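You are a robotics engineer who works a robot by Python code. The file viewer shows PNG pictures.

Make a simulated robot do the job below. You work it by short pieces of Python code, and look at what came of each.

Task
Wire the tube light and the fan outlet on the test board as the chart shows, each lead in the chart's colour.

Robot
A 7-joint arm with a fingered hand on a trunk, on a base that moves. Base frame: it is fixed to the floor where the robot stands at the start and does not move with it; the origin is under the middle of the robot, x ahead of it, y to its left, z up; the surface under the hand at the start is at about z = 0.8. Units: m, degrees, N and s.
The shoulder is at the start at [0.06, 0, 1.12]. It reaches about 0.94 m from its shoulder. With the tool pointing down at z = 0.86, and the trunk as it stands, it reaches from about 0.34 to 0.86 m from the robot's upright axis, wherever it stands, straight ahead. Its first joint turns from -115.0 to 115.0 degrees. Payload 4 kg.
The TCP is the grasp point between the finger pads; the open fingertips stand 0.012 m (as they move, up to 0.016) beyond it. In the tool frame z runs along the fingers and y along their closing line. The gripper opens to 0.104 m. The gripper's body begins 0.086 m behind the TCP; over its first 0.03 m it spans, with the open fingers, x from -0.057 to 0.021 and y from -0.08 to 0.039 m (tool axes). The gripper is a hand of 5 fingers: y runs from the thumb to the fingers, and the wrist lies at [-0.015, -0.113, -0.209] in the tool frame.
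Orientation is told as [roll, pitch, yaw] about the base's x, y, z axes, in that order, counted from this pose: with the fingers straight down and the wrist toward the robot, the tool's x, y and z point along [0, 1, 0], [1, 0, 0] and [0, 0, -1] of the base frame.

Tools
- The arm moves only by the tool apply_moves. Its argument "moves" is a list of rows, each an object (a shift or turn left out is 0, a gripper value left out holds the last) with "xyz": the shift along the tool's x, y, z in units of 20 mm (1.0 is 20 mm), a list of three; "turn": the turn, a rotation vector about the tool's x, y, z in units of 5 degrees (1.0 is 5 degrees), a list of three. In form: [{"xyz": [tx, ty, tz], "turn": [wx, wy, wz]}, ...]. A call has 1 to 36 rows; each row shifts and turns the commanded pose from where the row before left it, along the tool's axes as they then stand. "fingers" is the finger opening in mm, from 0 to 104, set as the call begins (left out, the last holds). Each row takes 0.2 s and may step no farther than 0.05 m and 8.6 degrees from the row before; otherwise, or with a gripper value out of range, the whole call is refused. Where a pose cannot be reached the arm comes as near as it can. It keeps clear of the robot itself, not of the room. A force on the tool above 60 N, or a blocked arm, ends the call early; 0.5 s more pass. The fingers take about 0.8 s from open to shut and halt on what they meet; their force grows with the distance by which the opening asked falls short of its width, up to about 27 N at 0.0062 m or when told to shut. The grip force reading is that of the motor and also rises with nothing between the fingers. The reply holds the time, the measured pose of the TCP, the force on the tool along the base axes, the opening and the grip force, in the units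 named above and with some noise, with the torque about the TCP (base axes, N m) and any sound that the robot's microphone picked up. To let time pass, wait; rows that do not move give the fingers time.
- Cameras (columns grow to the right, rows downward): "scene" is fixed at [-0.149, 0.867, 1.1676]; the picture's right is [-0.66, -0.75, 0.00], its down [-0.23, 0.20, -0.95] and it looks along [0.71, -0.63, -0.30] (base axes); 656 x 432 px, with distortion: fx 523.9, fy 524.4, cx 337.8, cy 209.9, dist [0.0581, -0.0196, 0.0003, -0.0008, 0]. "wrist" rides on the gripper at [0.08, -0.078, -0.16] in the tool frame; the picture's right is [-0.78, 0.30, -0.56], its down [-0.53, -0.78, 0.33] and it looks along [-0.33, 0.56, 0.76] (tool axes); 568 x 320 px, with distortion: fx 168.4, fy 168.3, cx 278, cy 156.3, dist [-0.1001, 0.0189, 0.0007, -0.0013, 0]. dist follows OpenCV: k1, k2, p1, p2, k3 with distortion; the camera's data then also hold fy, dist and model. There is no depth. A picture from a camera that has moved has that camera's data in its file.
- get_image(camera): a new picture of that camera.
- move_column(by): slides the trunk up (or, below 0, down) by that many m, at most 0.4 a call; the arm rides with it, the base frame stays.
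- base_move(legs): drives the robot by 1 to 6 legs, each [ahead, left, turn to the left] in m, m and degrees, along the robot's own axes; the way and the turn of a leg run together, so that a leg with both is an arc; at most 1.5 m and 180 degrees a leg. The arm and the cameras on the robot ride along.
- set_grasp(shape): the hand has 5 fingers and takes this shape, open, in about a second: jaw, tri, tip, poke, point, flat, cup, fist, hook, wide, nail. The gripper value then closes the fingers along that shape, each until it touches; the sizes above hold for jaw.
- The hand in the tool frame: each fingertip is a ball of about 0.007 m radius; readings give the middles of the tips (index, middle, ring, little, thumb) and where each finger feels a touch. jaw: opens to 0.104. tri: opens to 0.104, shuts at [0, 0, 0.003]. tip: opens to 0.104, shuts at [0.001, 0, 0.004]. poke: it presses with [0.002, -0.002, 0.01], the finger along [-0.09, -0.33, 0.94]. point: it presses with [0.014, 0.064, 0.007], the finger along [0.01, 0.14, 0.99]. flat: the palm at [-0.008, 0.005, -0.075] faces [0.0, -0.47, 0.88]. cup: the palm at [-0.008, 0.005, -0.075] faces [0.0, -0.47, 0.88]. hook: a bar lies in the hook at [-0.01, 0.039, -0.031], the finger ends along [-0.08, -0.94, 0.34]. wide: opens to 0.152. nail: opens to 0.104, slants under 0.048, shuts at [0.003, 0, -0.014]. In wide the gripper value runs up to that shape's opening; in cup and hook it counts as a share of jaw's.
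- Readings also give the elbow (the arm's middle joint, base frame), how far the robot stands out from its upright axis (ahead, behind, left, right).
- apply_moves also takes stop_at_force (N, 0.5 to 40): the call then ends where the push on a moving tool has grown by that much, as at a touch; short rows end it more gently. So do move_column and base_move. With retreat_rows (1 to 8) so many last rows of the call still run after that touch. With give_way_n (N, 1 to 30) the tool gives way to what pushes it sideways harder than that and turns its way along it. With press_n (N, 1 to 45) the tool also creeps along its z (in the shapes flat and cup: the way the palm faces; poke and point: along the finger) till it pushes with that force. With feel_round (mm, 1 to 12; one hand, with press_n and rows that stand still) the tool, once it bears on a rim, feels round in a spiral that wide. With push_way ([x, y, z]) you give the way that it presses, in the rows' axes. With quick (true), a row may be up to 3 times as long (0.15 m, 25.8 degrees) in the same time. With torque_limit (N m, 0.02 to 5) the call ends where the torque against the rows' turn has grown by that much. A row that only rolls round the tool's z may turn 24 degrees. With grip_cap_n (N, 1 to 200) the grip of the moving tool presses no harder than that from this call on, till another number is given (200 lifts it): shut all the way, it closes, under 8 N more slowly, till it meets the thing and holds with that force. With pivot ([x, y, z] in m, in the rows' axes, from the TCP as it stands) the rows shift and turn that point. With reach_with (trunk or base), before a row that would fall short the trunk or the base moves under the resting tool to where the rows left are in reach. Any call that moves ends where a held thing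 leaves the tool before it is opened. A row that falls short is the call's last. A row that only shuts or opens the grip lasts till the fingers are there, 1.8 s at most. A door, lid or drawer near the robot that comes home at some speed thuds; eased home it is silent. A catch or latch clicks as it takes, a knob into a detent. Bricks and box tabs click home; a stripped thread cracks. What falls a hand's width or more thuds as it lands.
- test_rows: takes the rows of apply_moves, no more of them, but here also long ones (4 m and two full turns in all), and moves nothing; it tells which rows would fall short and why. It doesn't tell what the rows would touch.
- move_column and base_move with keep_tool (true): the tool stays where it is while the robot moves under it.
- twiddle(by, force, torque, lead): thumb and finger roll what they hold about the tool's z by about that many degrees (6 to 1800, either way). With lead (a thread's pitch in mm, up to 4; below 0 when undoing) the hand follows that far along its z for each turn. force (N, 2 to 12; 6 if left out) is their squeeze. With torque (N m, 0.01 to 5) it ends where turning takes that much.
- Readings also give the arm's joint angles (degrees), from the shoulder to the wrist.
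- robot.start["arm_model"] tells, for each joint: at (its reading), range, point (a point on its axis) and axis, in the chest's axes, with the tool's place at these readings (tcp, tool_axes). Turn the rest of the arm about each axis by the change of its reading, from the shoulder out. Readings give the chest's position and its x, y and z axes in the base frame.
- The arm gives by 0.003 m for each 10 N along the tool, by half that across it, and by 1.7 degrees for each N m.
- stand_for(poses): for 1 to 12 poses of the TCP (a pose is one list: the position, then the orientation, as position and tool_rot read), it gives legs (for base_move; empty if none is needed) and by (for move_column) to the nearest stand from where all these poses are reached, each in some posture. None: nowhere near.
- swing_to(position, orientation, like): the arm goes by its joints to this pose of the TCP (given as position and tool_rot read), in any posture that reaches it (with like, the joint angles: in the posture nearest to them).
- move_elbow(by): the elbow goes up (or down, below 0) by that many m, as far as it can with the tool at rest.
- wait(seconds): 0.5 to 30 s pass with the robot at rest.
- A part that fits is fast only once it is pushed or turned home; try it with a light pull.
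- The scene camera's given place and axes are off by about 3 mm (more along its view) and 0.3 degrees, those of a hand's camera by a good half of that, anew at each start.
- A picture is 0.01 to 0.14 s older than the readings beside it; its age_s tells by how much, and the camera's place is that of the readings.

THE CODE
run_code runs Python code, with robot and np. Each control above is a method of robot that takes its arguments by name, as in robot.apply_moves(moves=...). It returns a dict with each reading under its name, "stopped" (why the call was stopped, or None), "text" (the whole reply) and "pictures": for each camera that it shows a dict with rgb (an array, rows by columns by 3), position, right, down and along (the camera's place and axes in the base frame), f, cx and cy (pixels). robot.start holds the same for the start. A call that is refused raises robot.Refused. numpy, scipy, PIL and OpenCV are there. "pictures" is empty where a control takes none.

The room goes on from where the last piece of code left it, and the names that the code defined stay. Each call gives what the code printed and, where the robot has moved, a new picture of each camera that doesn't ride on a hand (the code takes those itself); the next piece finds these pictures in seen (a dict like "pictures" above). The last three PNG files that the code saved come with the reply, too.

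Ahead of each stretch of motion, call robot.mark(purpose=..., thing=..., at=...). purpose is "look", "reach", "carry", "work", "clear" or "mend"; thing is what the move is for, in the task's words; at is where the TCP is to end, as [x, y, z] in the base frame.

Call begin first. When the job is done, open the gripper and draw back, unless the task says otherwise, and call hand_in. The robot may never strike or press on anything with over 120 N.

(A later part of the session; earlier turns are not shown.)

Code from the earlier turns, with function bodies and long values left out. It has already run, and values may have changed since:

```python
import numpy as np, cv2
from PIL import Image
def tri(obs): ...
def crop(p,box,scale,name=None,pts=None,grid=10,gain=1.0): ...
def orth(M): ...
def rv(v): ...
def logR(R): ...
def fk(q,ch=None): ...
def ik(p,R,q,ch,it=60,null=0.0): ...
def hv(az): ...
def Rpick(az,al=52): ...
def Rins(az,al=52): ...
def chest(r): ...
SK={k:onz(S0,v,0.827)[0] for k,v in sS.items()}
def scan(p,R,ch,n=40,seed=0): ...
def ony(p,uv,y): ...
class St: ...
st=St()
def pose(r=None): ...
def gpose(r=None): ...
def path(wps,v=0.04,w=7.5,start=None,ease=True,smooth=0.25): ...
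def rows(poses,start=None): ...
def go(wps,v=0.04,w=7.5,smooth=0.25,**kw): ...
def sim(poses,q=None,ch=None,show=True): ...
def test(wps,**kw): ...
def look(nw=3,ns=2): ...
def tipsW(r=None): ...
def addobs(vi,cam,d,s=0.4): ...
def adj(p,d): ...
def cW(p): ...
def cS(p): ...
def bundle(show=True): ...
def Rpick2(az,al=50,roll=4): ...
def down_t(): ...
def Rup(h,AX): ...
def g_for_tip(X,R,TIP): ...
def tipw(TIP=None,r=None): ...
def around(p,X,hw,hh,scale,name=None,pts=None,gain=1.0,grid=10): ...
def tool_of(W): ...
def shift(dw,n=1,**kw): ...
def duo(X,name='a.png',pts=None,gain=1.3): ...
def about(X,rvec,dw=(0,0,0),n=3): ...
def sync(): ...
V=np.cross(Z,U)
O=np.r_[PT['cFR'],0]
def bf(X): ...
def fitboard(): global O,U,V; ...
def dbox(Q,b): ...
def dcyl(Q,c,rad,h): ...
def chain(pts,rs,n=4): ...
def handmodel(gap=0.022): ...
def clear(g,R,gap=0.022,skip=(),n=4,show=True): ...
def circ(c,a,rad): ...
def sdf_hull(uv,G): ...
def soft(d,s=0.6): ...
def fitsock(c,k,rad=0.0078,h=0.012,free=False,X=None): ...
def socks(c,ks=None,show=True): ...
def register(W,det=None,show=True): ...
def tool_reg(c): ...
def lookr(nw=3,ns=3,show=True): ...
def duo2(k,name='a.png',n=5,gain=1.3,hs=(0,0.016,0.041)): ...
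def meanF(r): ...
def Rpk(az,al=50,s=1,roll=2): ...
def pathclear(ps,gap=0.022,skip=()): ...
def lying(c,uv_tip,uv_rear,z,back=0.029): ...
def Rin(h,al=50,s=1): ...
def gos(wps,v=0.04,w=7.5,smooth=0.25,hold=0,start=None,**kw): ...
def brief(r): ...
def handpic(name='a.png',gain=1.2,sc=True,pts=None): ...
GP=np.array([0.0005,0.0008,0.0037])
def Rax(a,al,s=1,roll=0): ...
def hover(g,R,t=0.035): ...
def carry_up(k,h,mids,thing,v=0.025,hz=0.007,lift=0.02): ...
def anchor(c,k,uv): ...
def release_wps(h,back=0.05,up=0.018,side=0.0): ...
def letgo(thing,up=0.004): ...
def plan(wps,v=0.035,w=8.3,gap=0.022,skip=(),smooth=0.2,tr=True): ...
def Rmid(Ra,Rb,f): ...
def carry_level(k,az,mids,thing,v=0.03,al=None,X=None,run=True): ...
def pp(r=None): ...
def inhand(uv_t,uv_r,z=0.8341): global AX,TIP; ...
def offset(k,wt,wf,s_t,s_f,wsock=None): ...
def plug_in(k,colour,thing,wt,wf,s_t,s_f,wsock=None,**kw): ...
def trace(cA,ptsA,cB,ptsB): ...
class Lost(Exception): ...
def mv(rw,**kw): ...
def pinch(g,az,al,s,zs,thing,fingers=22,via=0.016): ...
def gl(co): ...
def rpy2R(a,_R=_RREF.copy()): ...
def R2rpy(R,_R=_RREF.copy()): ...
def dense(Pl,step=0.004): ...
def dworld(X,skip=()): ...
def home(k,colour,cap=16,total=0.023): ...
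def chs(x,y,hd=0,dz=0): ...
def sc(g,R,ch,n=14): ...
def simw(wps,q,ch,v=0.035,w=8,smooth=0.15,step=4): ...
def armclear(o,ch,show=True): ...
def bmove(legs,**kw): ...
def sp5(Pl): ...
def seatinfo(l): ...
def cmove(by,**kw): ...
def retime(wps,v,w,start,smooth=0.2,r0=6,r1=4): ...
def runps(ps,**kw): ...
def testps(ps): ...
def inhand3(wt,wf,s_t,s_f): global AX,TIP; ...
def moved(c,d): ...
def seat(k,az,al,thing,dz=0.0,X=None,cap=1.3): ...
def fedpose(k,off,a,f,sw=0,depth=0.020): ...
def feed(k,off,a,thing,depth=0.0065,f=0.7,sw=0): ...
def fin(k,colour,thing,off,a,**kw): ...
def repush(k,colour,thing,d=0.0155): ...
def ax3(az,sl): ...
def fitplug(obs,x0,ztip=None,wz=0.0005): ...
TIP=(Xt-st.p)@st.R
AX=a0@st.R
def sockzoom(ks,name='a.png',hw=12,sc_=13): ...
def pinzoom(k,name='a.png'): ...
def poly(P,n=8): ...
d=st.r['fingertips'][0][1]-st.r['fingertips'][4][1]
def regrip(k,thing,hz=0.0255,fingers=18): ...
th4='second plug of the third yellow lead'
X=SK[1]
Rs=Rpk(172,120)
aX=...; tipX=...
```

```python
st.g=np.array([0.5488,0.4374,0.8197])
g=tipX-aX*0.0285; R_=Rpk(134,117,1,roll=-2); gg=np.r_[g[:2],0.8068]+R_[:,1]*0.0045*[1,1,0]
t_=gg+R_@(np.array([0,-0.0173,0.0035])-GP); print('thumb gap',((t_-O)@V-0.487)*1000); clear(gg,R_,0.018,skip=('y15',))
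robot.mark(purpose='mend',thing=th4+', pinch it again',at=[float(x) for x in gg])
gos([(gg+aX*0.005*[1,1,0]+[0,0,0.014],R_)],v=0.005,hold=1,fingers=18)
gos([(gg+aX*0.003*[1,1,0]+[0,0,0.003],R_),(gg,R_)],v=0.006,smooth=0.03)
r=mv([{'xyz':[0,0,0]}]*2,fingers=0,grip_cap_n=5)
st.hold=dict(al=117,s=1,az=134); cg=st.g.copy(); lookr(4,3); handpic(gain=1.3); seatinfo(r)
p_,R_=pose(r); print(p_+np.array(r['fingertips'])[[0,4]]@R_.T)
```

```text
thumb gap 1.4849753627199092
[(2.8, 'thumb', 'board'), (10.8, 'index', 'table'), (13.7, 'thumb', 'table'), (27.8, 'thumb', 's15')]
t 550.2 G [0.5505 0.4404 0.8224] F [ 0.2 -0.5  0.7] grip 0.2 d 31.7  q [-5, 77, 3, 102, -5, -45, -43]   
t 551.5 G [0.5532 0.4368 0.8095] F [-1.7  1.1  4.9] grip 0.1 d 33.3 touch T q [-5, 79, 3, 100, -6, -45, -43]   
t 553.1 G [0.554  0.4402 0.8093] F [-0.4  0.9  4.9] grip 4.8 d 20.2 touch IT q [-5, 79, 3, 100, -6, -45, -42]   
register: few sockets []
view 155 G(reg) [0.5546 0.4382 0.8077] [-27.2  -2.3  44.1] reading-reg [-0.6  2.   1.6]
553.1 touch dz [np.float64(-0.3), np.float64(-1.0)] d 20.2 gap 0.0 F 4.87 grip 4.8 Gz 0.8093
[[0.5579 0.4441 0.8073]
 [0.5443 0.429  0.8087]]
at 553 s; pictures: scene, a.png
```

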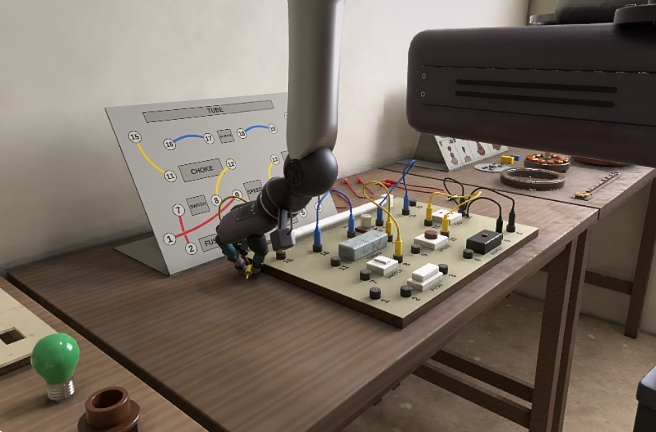

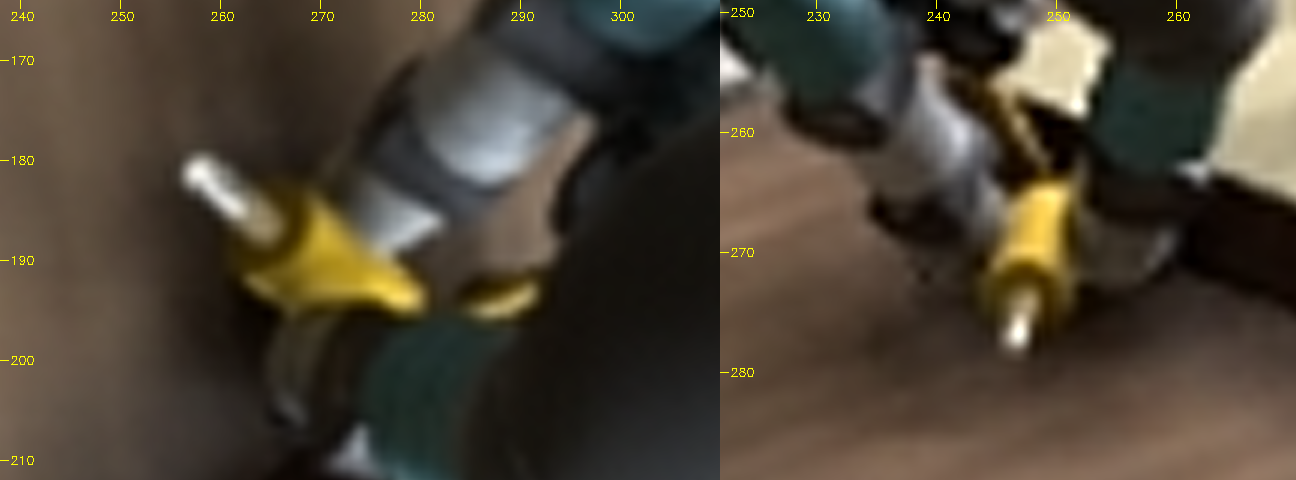

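```python
X=SK[1]; Rs=Rpk(172,117)
robot.mark(purpose='carry',thing=th4+' to socket 1 to seat it',at=[float(X[0]),float(X[1]),0.85])
st.g=st.g-[0,0,0.001]
gos([(st.g+[-0.003,0.003,0.014],st.R)],v=0.005); seatinfo(st.r)
d=st.r['fingertips'][0][1]-st.r['fingertips'][4][1]
if d>0.016:
    wps=[(st.g+[-0.015,0.004,0.022],st.R),(np.array([0.45,0.425,0.86]),Rpk(150,117)),(X+[0.025,0.012,0.026],Rs),(X+[0,0,0.019],Rs)]
    ps=retime(wps,0.018,6,(st.g,st.R),smooth=0.1,r0=3,r1=3); o=sim(ps); pathclear(ps[3:],0.008,skip=('y15',))
    if testps(ps): runps(ps)
lookr(3,3); handpic(); seatinfo(st.r)
```

```text
t 554.5 G [0.5518 0.4401 0.8203] F [ 0.2 -0.1 -0.5] grip 2.7 d 19.5 touch IT q [-5, 77, 3, 102, -5, -45, -43]   
554.5 touch dz [np.float64(-0.6), np.float64(-2.0)] d 19.5 gap 0.0 F -0.5 grip 2.7 Gz 0.8203
sim n 18 end [ 10.  79. -14. 128. -55. -68. -60.   0.] min [ -6.  70. -14. 102. -55. -68. -60.   0.] max [ 10.  79.   3. 128.  -5. -45. -43.   0.]
path clearance [(11.4, 'tips', 's1', 14), (12.4, 'tips', 's1', 13), (15.3, 'tips', 's1', 12)]
every row is in reach
t 559.0 G [0.328  0.3615 0.8499] F [0.8 0.4 0.6] grip 3.4 d 19.6 touch IT q [10, 78, -14, 128, -55, -68, -60]   
reg n 3 rot [-0.02 -0.03 -0.  ] mm [-1.5  0.1 -0.4] med res 0.15
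view 156 G(reg) [0.327  0.3617 0.8476] [-26.7   2.1  82. ] reading-reg [ 1.  -0.2  2.4]
559.0 touch dz [np.float64(-0.9), np.float64(-2.9)] d 19.6 gap 0.0 F 0.6 grip 3.4 Gz 0.8499
at 559 s; pictures: scene, a.png
```

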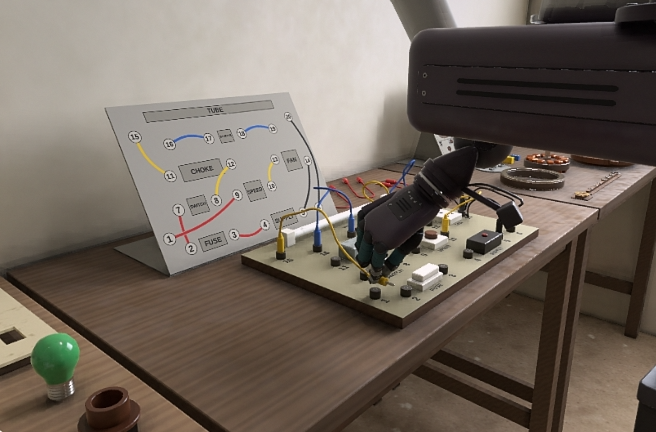

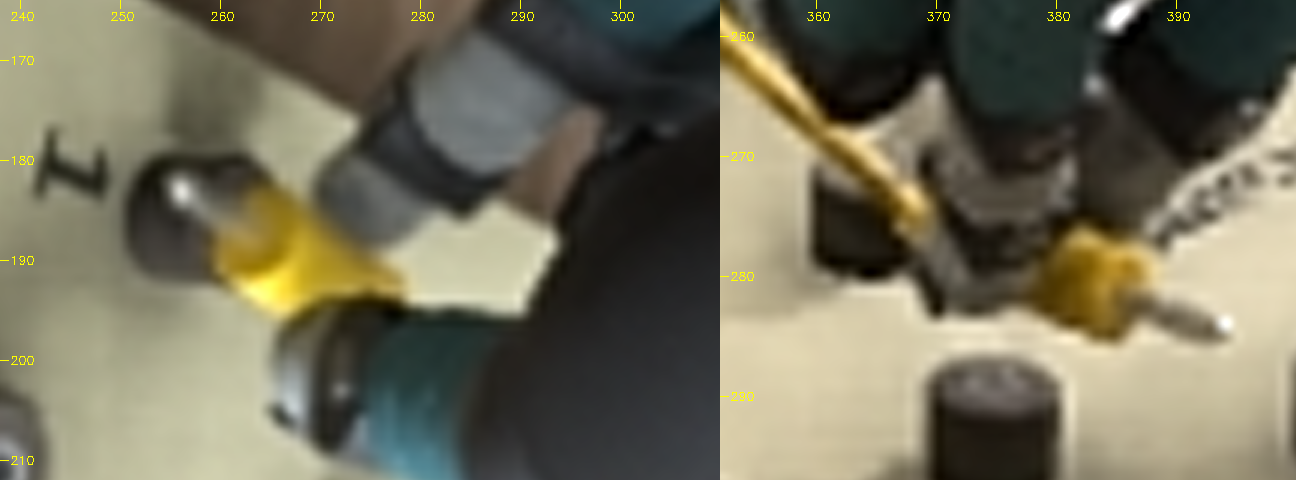

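```python
tipX,aX=fitplug([(st.c,(256,182.8),0),(st.c,(262.5,187.8),0.016),(st.c,(276.5,194.5),0.051),(st.s,(394,284.4),0),(st.s,(385.5,282.0),0.016),(st.s,(368,275.8),0.051)],[0.30,0.36,0.845,175,0])
c_=tipX-aX*0.03; print('body-G',np.round((c_-st.g)*1000,1),'pp',pp(),st.r['fingertips'][0],st.r['fingertips'][4],'pinch from tip',(tipX-st.g)@aX)
for az_ in (165,172,180): clear(SK[1]+[0,0,0.0056],Rpk(az_,52),0.008,skip=('s1','y15'))
```

```text
tip [0.2969 0.3552 0.8447] az 184.6 slope -5.4 sd [0.3 0.2 0.3 0.5 0.5] res [-0.7 -0.2  0.6 -0.5  0.4  1.   0.6 -0.2  0.2 -0.3 -0.9  0.9]
body-G [-0.2 -4.1 -5.7] pp [ 0.0001 -0.0033  0.0049] [0.0017, 0.0062, 0.0056] [-0.0015, -0.0134, 0.0042] pinch from tip 0.030030908440000375
[(8.3, 'wrist', 'y812'), (15.1, 'curl', 's7'), (20.2, 'tips', 's2'), (20.5, 'curl', 'board')]
[(7.4, 'wrist', 'y812'), (20.4, 'curl', 's7'), (20.5, 'curl', 'board'), (20.5, 'index', 'board')]
[(9.4, 'wrist', 'y812'), (20.5, 'curl', 'board'), (20.5, 'index', 'board'), (22.1, 'tips', 's2')]
at 559 s; pictures: none, as the robot has not moved
```

```python
seat(1,172,52,th4,dz=0.0002)
```

```text
t 560.4 G [0.3283 0.3683 0.8398] F [-1.1  0.2  6.2] grip 5.1 d 19.5 touch IT q [9, 81, -13, 127, -54, -69, -61]   
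t 563.2 G [0.3303 0.3674 0.8369] F [ 3.5 -0.5  6.6] grip 1.6 d 20.2 touch IT q [-2, 84, -23, 88, -119, -73, 48]   
register: few sockets []
view 157 G(reg) [0.3304 0.3682 0.8363] [37.9  1.9 82.5] reading-reg [-0.1 -0.9  0.6]
pinch above the plug axis, mm: 2.1 pp [-0.0006 -0.0019  0.0048]
563.2 touch dz [np.float64(-0.5), np.float64(-1.5)] d 20.2 gap 0.0 F 6.59 grip 1.6 Gz 0.8369
at 563 s; pictures: scene, a.png
```

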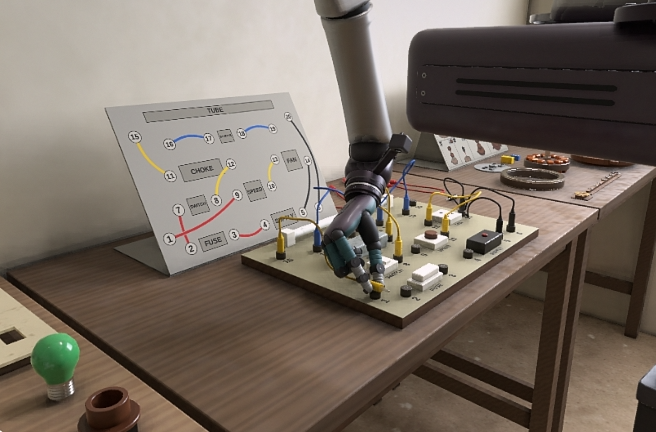

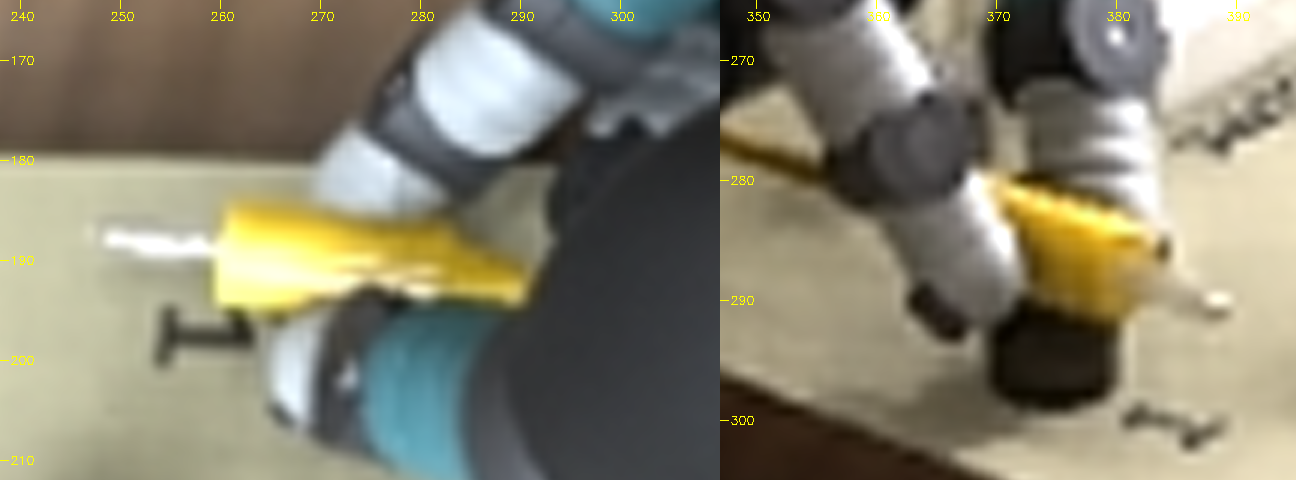

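```python
mv(shift([-0.0015,-0.003,0.0],2)+[{'xyz':[0,0,0]}]*1); seatinfo(st.r)
mv([{'xyz':[0,0,0]}],fingers=0,grip_cap_n=7)
lookr(4,3); handpic(); seatinfo(st.r); print(pp())
```

```text
t 564.1 G [0.3285 0.3653 0.8369] F [0.9 0.4 4. ] grip 1.2 d 20.5 touch IT q [-2, 85, -23, 88, -118, -73, 48]   
564.1 touch dz [np.float64(-0.7), np.float64(-1.6)] d 20.5 gap 0.0 F 4.0 grip 1.2 Gz 0.8369
t 564.9 G [0.3283 0.3655 0.8367] F [ 0.9 -0.2  4. ] grip 7.2 d 21.7 touch IT q [-2, 85, -23, 88, -118, -73, 48]   
register: few sockets []
view 158 G(reg) [0.3288 0.3661 0.8341] [37.8  2.  82. ] reading-reg [-0.5 -0.6  2.6]
564.9 touch dz [np.float64(-0.7), np.float64(-1.1)] d 21.7 gap 0.0 F 4.01 grip 7.2 Gz 0.8367
[ 0.0002 -0.0026  0.0043]
at 565 s; pictures: scene, a.png
```

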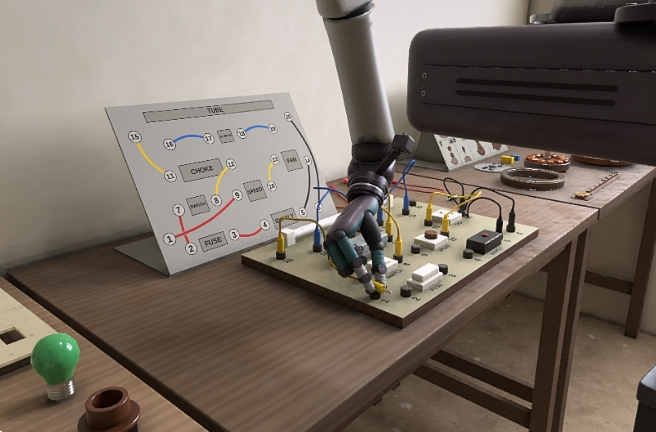

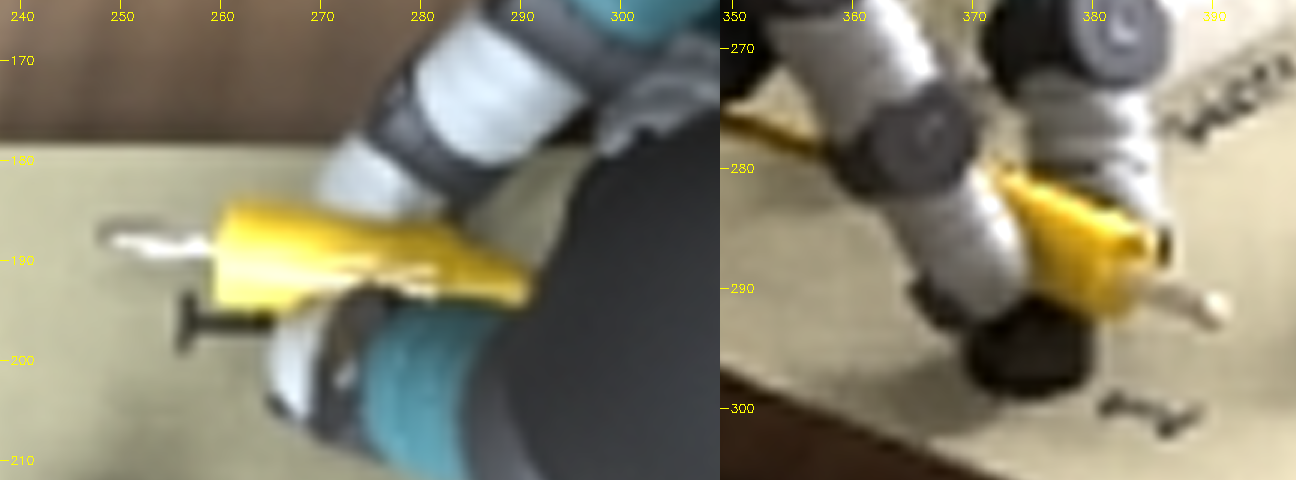

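```python
inhand3((248.3,187.8),(260.5,189.2),(390.8,292.2),(383,289))
inhand((248.3,187.8),(282.8,190.6),z=0.8341)
for h in range(100,160,10):
    Ri=Rup(h,AX); gi=g_for_tip(SK[11]+[0,0,0.007],Ri,TIP); print(h,np.round(gi-SK[11],4),clear(gi-[0,0,0.027],Ri,0.012,skip=('s11','y15'),show=False)[:4],clear(SK[11]+[0,0,0.014],Ri,0.02,skip=('s11','y15'),show=False)[:1])
Ri=Rup(122,AX); gi=g_for_tip(SK[11]+[0,0,0.007],Ri,TIP)
wps=[(st.g+[0.003,0,0.02],st.R),(np.array([0.365,0.37,0.88]),Rmid(st.R,Ri,0.35)),(np.array([0.42,0.36,0.89]),Rmid(st.R,Ri,0.8)),(gi+[0,0,0.014],Ri),(gi,Ri)]
ps=retime(wps,0.018,7,(st.g,st.R),smooth=0.12,r0=3,r1=3); o=sim(ps); pathclear(ps[3:],0.012,skip=('s11','y15')); armclear(o,chest(st.r)); testps(ps)
```

```text
res [array([-0.36,  0.21]), array([-0.34, -0.03])] [array([-0.32,  0.19]), array([-0.3 , -0.04])] tip [ 0.0236 -0.0077  0.0221] axis [ 0.7853 -0.17    0.5954] from pinch [ 0.7512 -0.2759  0.5997] len 0.01458424179294056 al 52.832171945792076 51.39892848641397
TIP [ 0.0236 -0.0074  0.0219] AX [ 0.7713 -0.192   0.6068] len 0.04034614494745872
100 [0.0024 0.0005 0.0375] [(15.8, 'tips', 'choke'), (20.8, 'thumb', 'board'), (25.8, 'index', 'board'), (28.8, 'thumb', 'choke')] [(15.4, 'tips', 'choke')]
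110 [0.0023 0.0009 0.0375] [(13.8, 'tips', 'choke'), (20.8, 'thumb', 'board'), (24.9, 'thumb', 'choke'), (25.8, 'index', 'board')] [(12.4, 'tips', 'choke')]
120 [0.0021 0.0012 0.0375] [(11.9, 'tips', 'choke'), (20.8, 'thumb', 'board'), (20.8, 'thumb', 'choke'), (22.4, 'thumb', 'switch')] [(9.4, 'tips', 'choke')]
130 [0.0018 0.0016 0.0375] [(10.1, 'tips', 'choke'), (16.5, 'thumb', 'choke'), (19.4, 'thumb', 'switch'), (20.8, 'thumb', 'board')] [(6.7, 'tips', 'choke')]
140 [0.0015 0.0019 0.0375] [(8.6, 'tips', 'choke'), (11.9, 'thumb', 'choke'), (15.5, 'thumb', 'switch'), (20.8, 'thumb', 'board')] [(4.2, 'tips', 'choke')]
150 [0.0012 0.0021 0.0375] [(7.2, 'tips', 'choke'), (7.3, 'thumb', 'choke'), (13.4, 'thumb', 'switch'), (20.8, 'thumb', 'board')] [(2.1, 'tips', 'choke')]
sim n 20 end [-22.  89.  -9. 118.  25. -88. -35.   0.] min [ -22.   63.  -25.   88. -118.  -89.  -36.    0.] max [ -2.  89.  -8. 131.  25. -47.  48.   0.]
path clearance [(19.8, 'tips', 'choke', 16), (22.1, 'tips', 'choke', 15), (27.5, 'tips', 's1', 0)]
arm clearance [(26, 'y812', 0), (34, 'y812', 1), (54, 'y812', 2)] elbow end [0.386 0.495 1.291]
every row is in reach
at 565 s; pictures: scene
```

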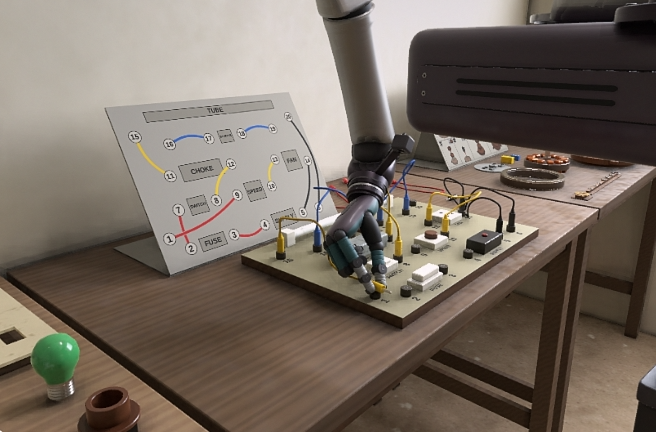

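```python
Ri=Rup(136,AX); gi=g_for_tip(SK[11]+[0,0,0.007],Ri,TIP)
wps=[(st.g+[0.003,0,0.02],st.R),(np.array([0.365,0.37,0.88]),Rmid(st.R,Ri,0.35)),(np.array([0.42,0.355,0.89]),Rmid(st.R,Ri,0.8)),(gi+[0,0,0.014],Ri),(gi,Ri)]
ps=retime(wps,0.018,7,(st.g,st.R),smooth=0.12,r0=3,r1=3); o=sim(ps); pathclear(ps[3:],0.012,skip=('s11','y15'))
robot.mark(purpose='carry',thing=th4+' to socket 11',at=[float(x) for x in gi])
if testps(ps):
    runps(ps); duo2(11,hs=(0,0.007,0.023,0.048)); pinzoom(11,'b.png')
```

```text
sim n 19 end [  1.  89.  -4. 119.  -6. -97. -55.   0.] min [  -3.   64.  -25.   88. -118.  -97.  -55.    0.] max [  1.  89.  -4. 130.  -6. -50.  48.   0.]
path clearance [(18.2, 'tips', 'choke', 15), (20.6, 'tips', 'choke', 14), (27.9, 'tips', 'choke', 13)]
every row is in reach
t 569.3 G [0.4532 0.33   0.8642] F [-0.1  0.  -0.6] grip 2.9 d 20.9 touch IT q [-2, 89, -6, 120, -4, -98, -52]   
register: few sockets []
view 159 G(reg) [0.4546 0.3317 0.8648] [-51.6 -11.2  46.1] reading-reg [-1.5 -1.7 -0.6]
at 569 s; pictures: scene, a.png, b.png
```

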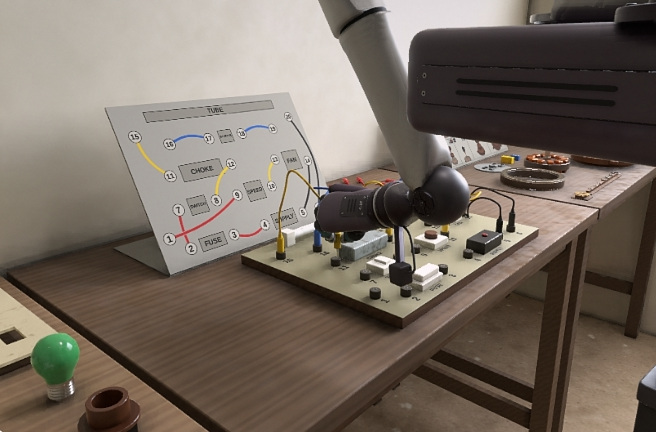

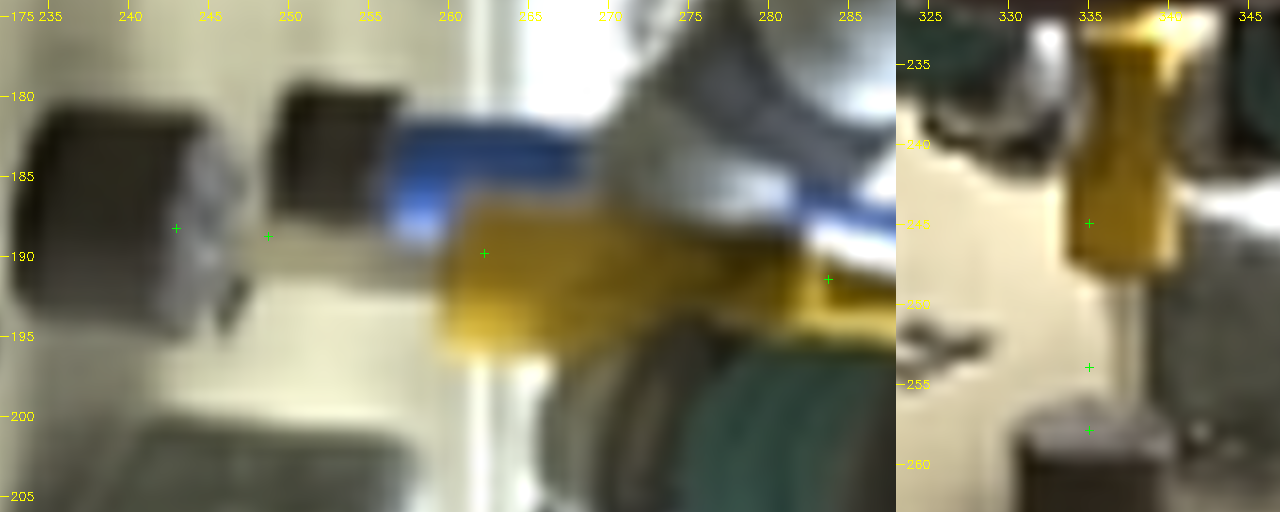

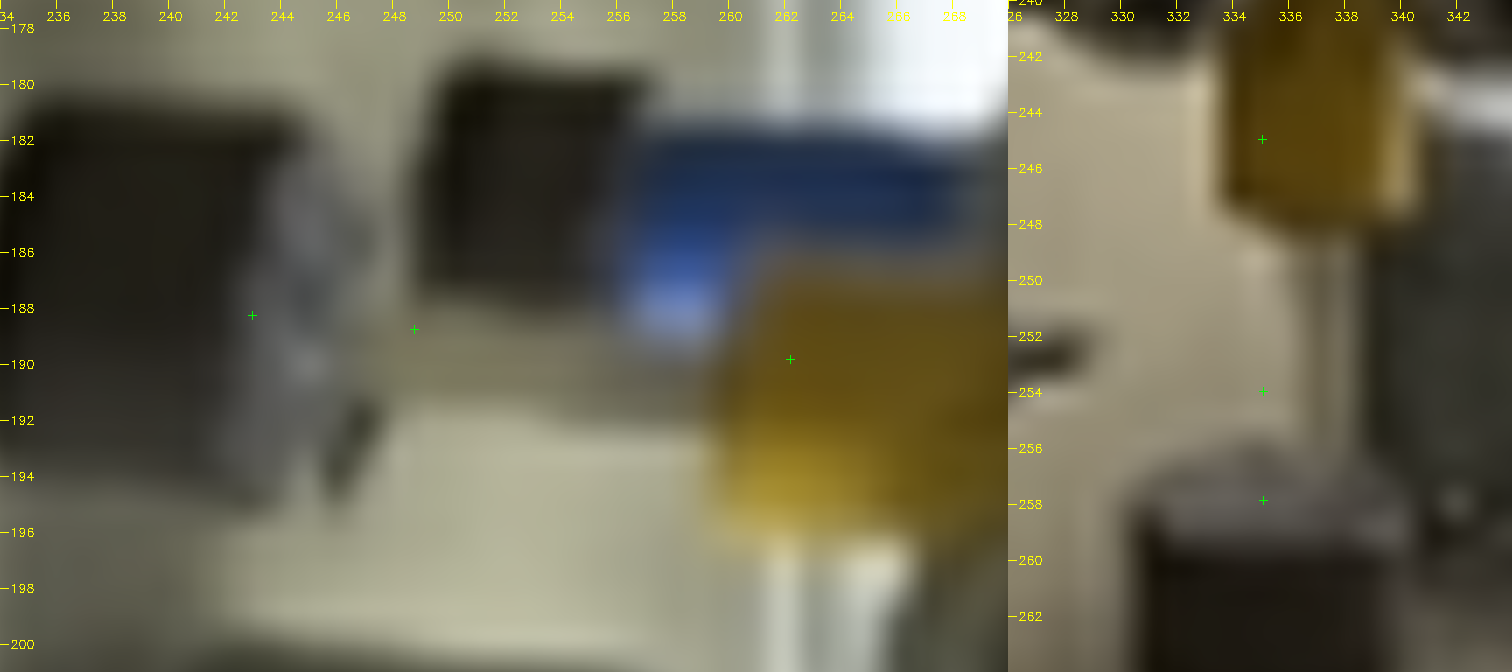

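```python
off,a=offset(11,(247.8,190.2),(261.0,191.2),(337.4,256.5),(337.0,247.4),wsock=(244.5,188.2))
print('prior',np.round((st.p+st.R@TIP-SK[11])*1000,1), np.round(np.degrees(-(st.R@AX)[:2]),1), pp())
c_=anchor(st.c,11,(244.5,188.2)); print('anchor shift',np.round((c_['position']-st.c['position'])*1000,1))
fitplug([(c_,(247.8,190.2),0),(c_,(261.0,191.2),0.016),(c_,(282.5,192.0),0.041),(st.s,(337.4,256.5),0),(st.s,(337.0,247.4),0.016),(st.s,(336.9,233.3),0.041)],[0.453,0.329,0.833,200,85])
print(SK[11])
```

```text
tip mm [-6.7  0.6  5.4] [array([-0.52, -0.27]), array([ 0.11, -0.39])] lean [ 6.2 -2.1] len 15.3
prior [-0.4  1.2  6.2] [ 0.  -0.2] [-0.0003 -0.0042  0.0046]
anchor shift [0. 0. 0.]
tip [0.4487 0.3282 0.8329] az 131.7 slope 93.7 sd [ 0.8  0.4  0.2 12.6  1.5] res [-0.6  0.1 -0.2 -0.2  0.2 -0.  -0.2 -0.6  0.1 -0.2  0.1 -0.1]
[0.4533 0.3288 0.8281]
at 569 s; pictures: none, as the robot has not moved
```

```python
off=np.array([-0.0038,-0.0008,0.0045]); a=np.array([0.02,0.0,1.0]); a/=np.linalg.norm(a)
r=feed(11,off,a,th4,f=0.0); F=meanF(r)
duo2(11,hs=(0,0.010,0.035),gain=1.3)
```

```text
t 571.5 G [0.4562 0.3308 0.8556] F [ 0.2 -0.3  2.1] grip 3.2 d 21.3 touch IT q [-2, 90, -6, 118, -4, -97, -51]   
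register: few sockets []
view 160 G(reg) [0.458  0.3309 0.8552] [-51.5 -11.2  46.1] reading-reg [-1.9 -0.   0.5]
at 572 s; pictures: scene, a.png
```

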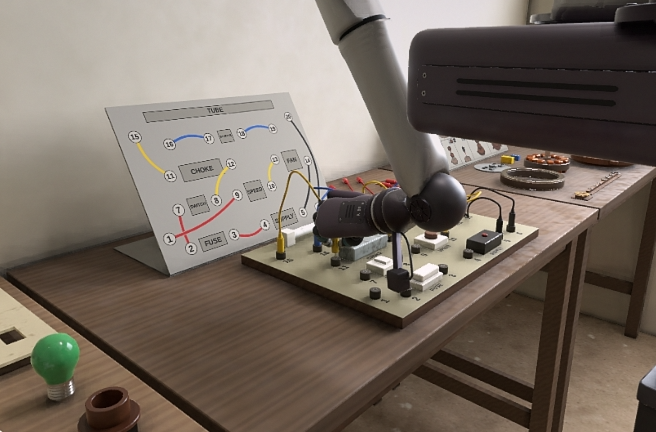

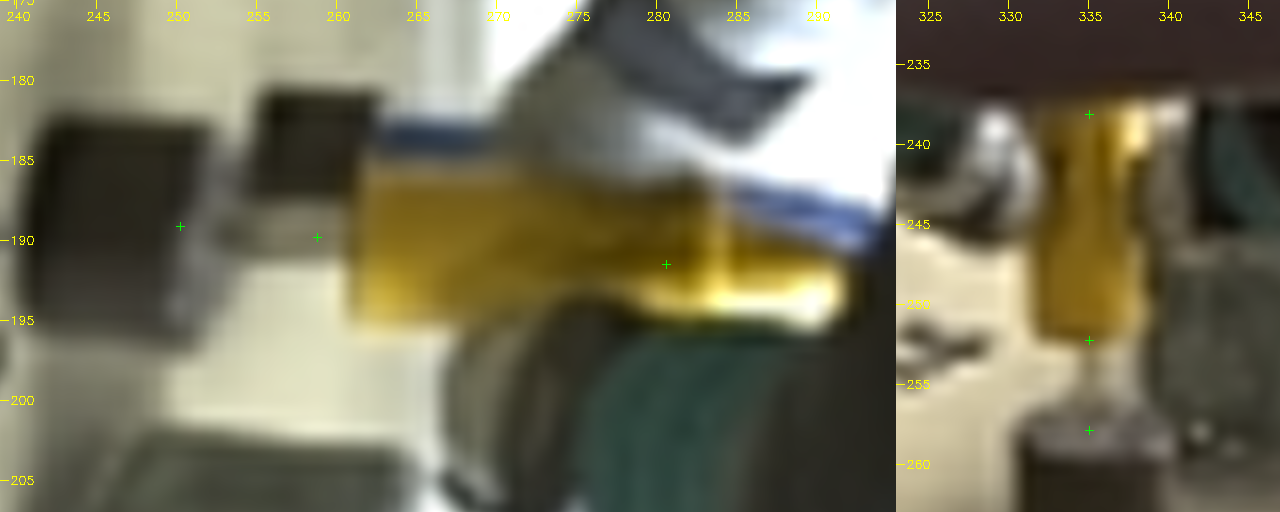

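```python
r=home(11,'yellow',cap=22,total=0.024); duo2(11,hs=(0,0.025),gain=1.3); print(st.plugged)
```

```text
t 572.5 G [0.4557 0.3327 0.854 ] F [0.4 0.6 1.1] grip 17.9 d 15.0 touch IT q [-2, 90, -6, 118, -4, -97, -51]   
t 574.8 G [0.4585 0.3313 0.8376] F [ 0.2  0.1 -0.2] grip 10.0 d -26.7 touch IT q [-2, 93, -6, 115, -4, -96, -52]   
register: few sockets []
view 161 G(reg) [0.4593 0.3311 0.838 ] [-51.4 -11.3  46.1] reading-reg [-0.8  0.3 -0.3]
{19: 'blue', 18: 'blue', 13: 'yellow', 10: 'yellow', 14: 'black', 5: 'black', 6: 'black', 16: 'blue', 17: 'blue', 8: 'yellow', 12: 'yellow', 15: 'yellow'}
at 575 s; pictures: scene, a.png
```

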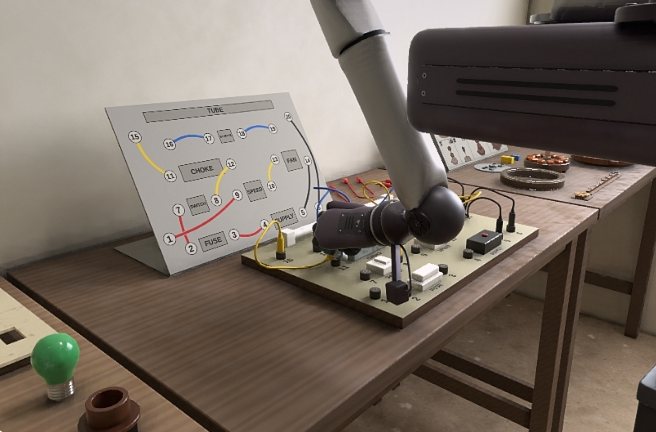

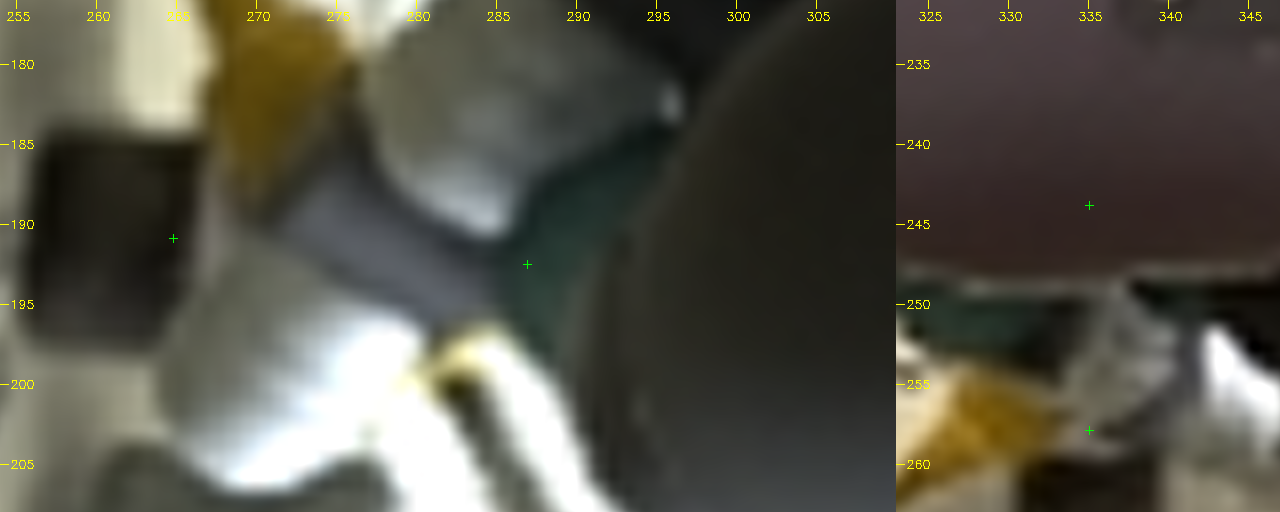

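```python
print(st.r['text'])
a=crop(st.s,(240,200,380,290),7,None,grid=10,gain=1.3); b=crop(st.c,(220,130,340,240),630/110,None,grid=10,gain=1.3)
Image.fromarray(np.hstack([a[:630],b[:630]])).save('a.png')
```

```text
t: 574.8
position: [0.4557, 0.3322, 0.8401]
tool_rot: [-51.5, -11.2, 46.0]
wrist_force: [-0.1, -0.4, 0.7]
mean force: [0.15, 0.14, -0.25]
wrist_torque: [0.0, -0.02, -0.03]
finger_gap: 0.0
grasp_force: 10.0
shape: tip
fingertips: [[0.0053, -0.0175, -0.0055], [-0.0088, -0.0018, -0.0563], [-0.0248, -0.0074, -0.0552], [-0.0371, -0.0078, -0.0614], [-0.0078, 0.0092, -0.0038]]
touch: [[0.0017, -0.0119, -0.0028], -, -, -, [-0.0044, -0.0033, -0.0088]]
joint angles: [-1.7, 93.2, -5.7, 114.8, -3.8, -96.5, -51.5]
elbow: [0.407, 0.375, 1.2655]
joints allow a turn about the tool's z of: [40.0, -270.0]
trunk travel left (down, up): [-0.865, 0.125]
robot x, y, heading: [0.0001, 0.3681, 0.1]
stands out: [0.48, 0.276, 0.276, 0.276]
chest position: [0.0012, 0.3656, 1.2863]
chest axes: [[1.0, 0.0, -0.0015], [0.0, 1.0, -0.0006], [0.0015, 0.0006, 1.0]]
at 575 s; pictures: a.png
```

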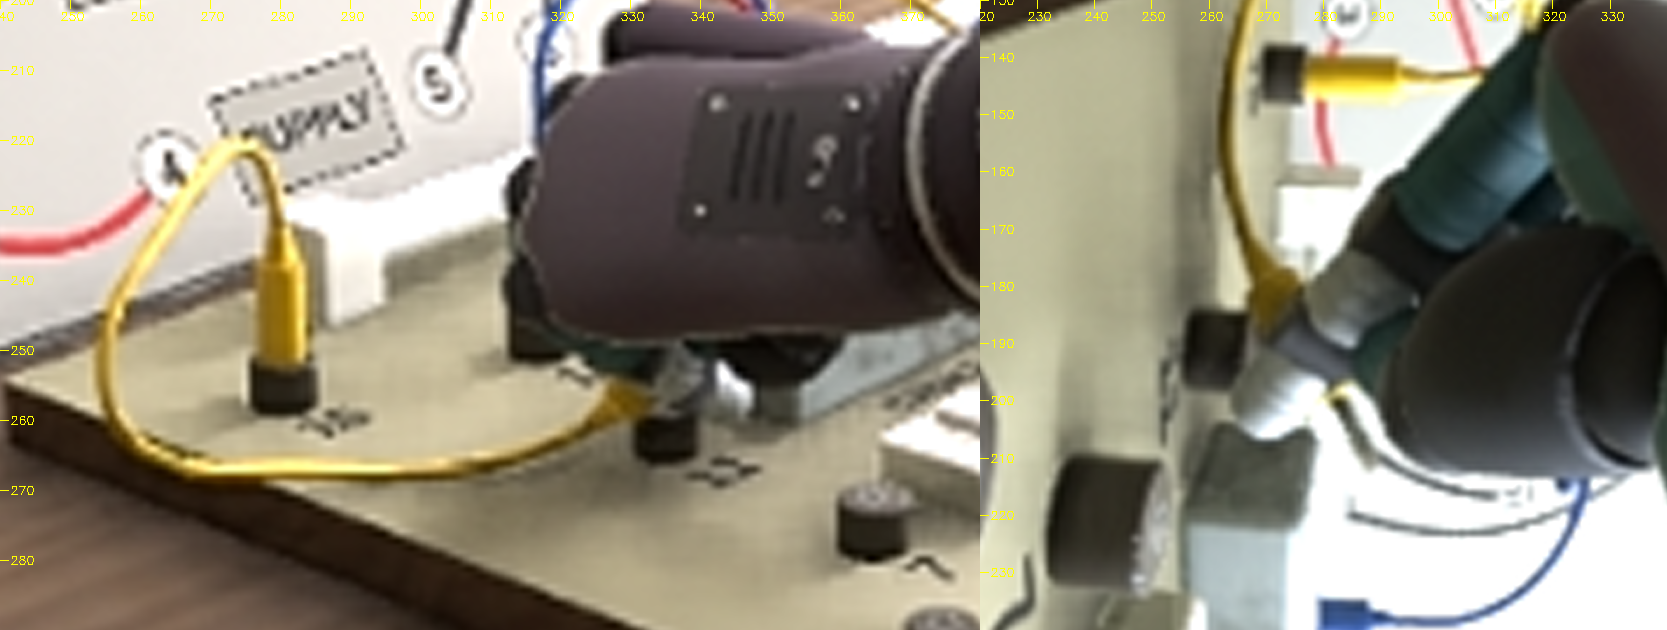

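```python
robot.mark(purpose='mend',thing=th4+', lay it on the table',at=[0.405,0.475,0.812])
Rd=Rpk(112,100,1,roll=-10); gd=np.array([0.405,0.475,0.8125])
wps=[(st.g+[-0.003,0.005,0.022],st.R),(np.array([0.43,0.40,0.865]),Rmid(st.R,Rd,0.5)),(gd+[0,0,0.02],Rd),(gd,Rd)]
ps=retime(wps,0.02,7,(st.g,st.R),smooth=0.1,r0=2,r1=2); o=sim(ps); pathclear(ps[1:],0.012,skip=('s11','y15'))
if testps(ps):
    runps(ps); lookr(3,3)
    a=around(st.c,st.g,50,40,8,gain=1.3); b=around(st.s,st.g,60,40,8,gain=1.2); Image.fromarray(np.hstack([a,b])).save('a.png'); print(st.r['fingertips'])
```

```text
sim n 12 end [  3.  87.  16. 119.   1. -72. -35.   0.] min [ -1.  82.  -5. 115.  -4. -96. -52.   0.] max [  4.  92.  17. 125.   2. -72. -35.   0.]
path clearance [(16.9, 'tips', 'choke', 0), (17.6, 'thumb', 'table', 10), (22.3, 'thumb', 'table', 9)]
every row is in reach
t 577.9 G [0.4026 0.4757 0.8123] F [ 0.2 -0.1 -0.8] grip 9.8 d -26.7 touch IT q [3, 86, 16, 120, 2, -73, -34]   
register: few sockets []
view 162 G(reg) [0.4022 0.4746 0.811 ] [-10.1  -9.8  22.1] reading-reg [0.4 1.1 1.3]
[[0.0053, -0.0175, -0.0055], [-0.0088, -0.0018, -0.0563], [-0.0248, -0.0074, -0.0552], [-0.0371, -0.0078, -0.0614], [-0.0078, 0.0092, -0.0038]]
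at 578 s; pictures: scene, a.png
```

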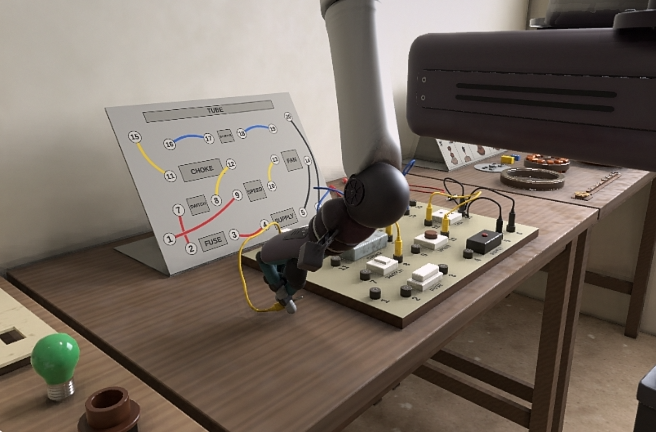

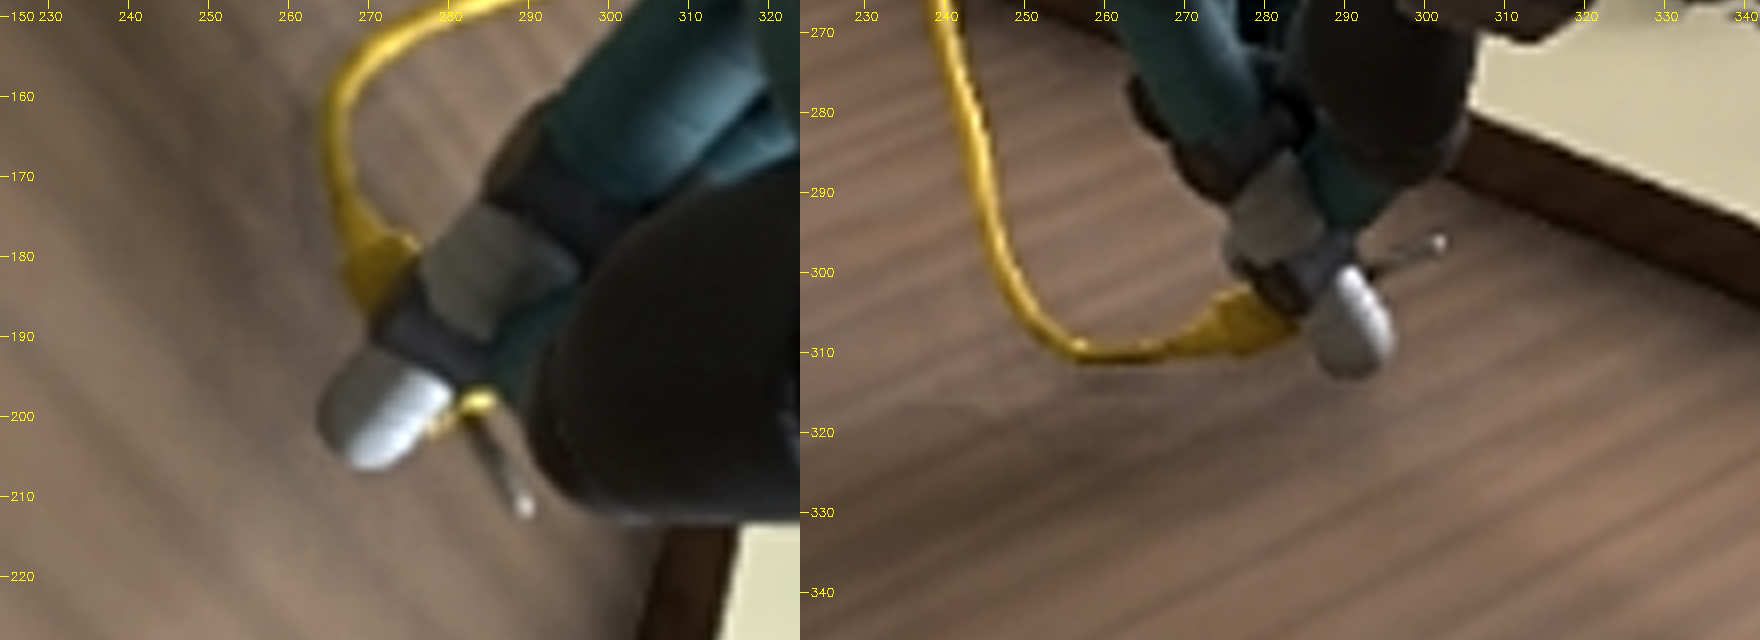

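```python
r=mv([{'xyz':[0,0,0]}]*3,fingers=20,grip_cap_n=5); lookr(3,3)
a=around(st.c,st.g,50,40,8,gain=1.3); b=around(st.s,st.g,60,40,8,gain=1.2); Image.fromarray(np.hstack([a,b])).save('a.png'); print(st.r['fingertips'])
```

```text
t 580.5 G [0.4028 0.4754 0.8124] F [-0.3  0.7  6.4] grip 0.0 d 34.3  q [3, 86, 16, 120, 2, -73, -34]   
register: few sockets []
view 163 G(reg) [0.4023 0.4744 0.811 ] [-10.2  -9.8  22.1] reading-reg [0.5 1.  1.4]
[[0.0004, 0.0172, 0.004], [-0.0094, -0.004, -0.0471], [-0.0249, -0.0068, -0.0552], [-0.0371, -0.0078, -0.0614], [-0.0009, -0.0171, 0.0035]]
at 581 s; pictures: scene, a.png
```

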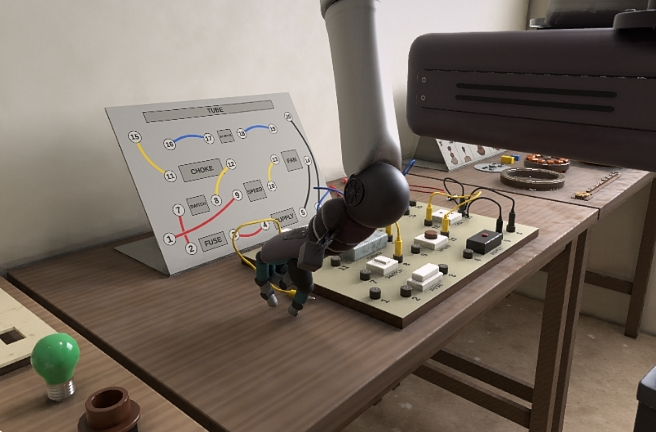

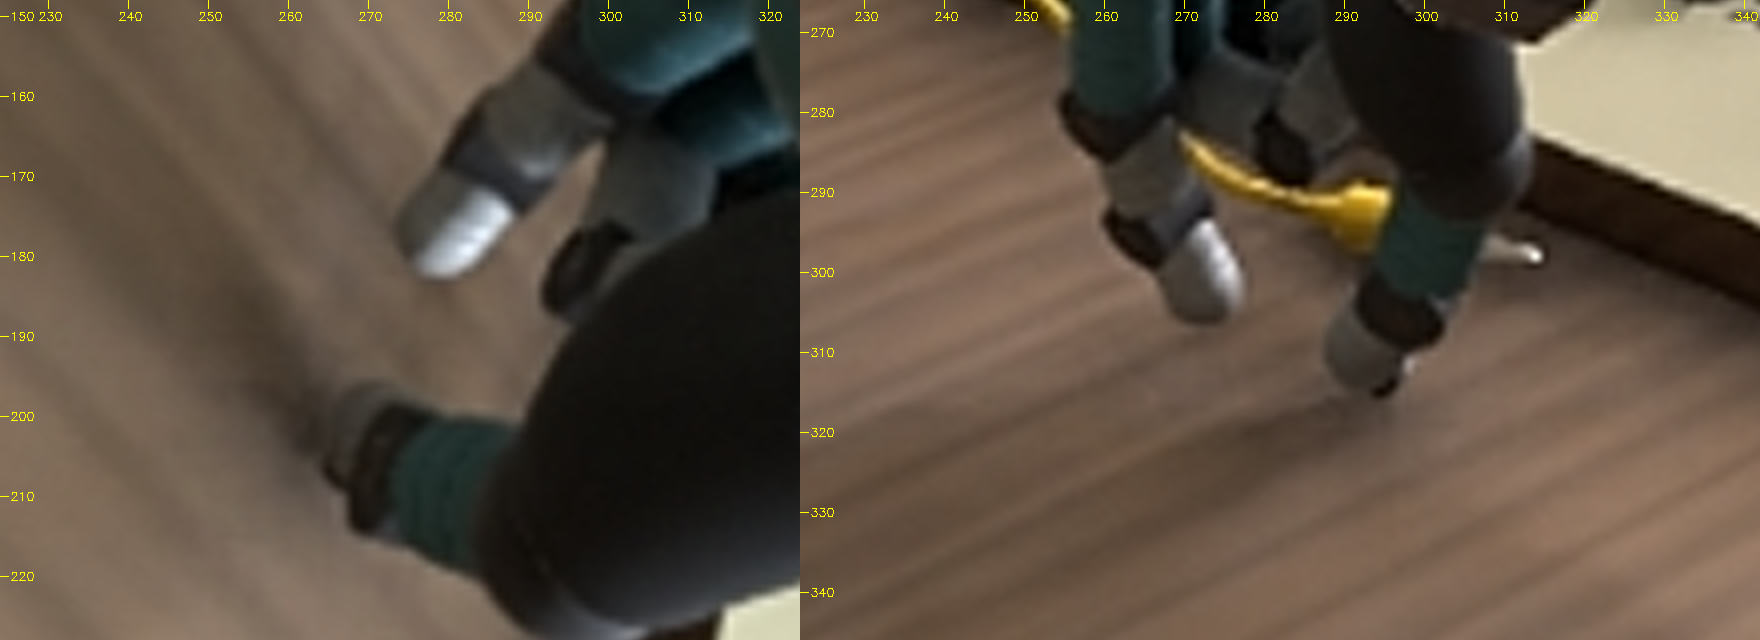

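```python
g,az=lying(st.s,(314.3,298.0),(291,293.0),0.8055,back=0.0305); print('V',(g-O)@V)
for al_ in (78,90):
    R_=Rpk(az,al_,1,roll=0); print(al_,clear(np.r_[g[:2],0.8072],R_,0.02,skip=('y15',),show=False)[:4])
crop(st.s,(220,200,380,330),6,'a.png',grid=10,gain=1.3)
Rh=Rpk(az,78,1,roll=0); gh=hover(g+[0,0,0.002],Rh,0.035)
wps=[(st.g+[-0.005,0,0.025],st.R),(gh+[-0.012,0,0.008],Rmid(st.R,Rh,0.7)),(gh,Rh)]
ps=retime(wps,0.02,8,(st.g,st.R),smooth=0.08,r0=1,r1=1); o=sim(ps); pathclear(ps[2:],0.02,skip=('y15',)); testps(ps)
```

```text
az 203.7 len 39.8 pinch [0.4266 0.4302 0.8055]
V 0.5089015269304625
78 [(1.0, 'thumb', 'board'), (12.4, 'index', 'table'), (16.4, 'thumb', 'table'), (25.8, 'wrist', 'cord1617')]
90 [(1.2, 'thumb', 'board'), (12.4, 'index', 'table'), (16.9, 'thumb', 'table'), (29.4, 'curl', 'table')]
sim n 15 end [  -7.   77.  -15.   84. -129.  -62.   29.    0.] min [  -7.   69.  -15.   84. -129.  -73.  -34.    0.] max [ 21.  85.  16. 124.   2. -25.  30.   0.]
path clearance [(32.9, 'thumb', 'board', 12), (34.2, 'thumb', 'board', 11), (36.6, 'thumb', 'board', 10)]
every row is in reach
at 581 s; pictures: scene, a.png
```

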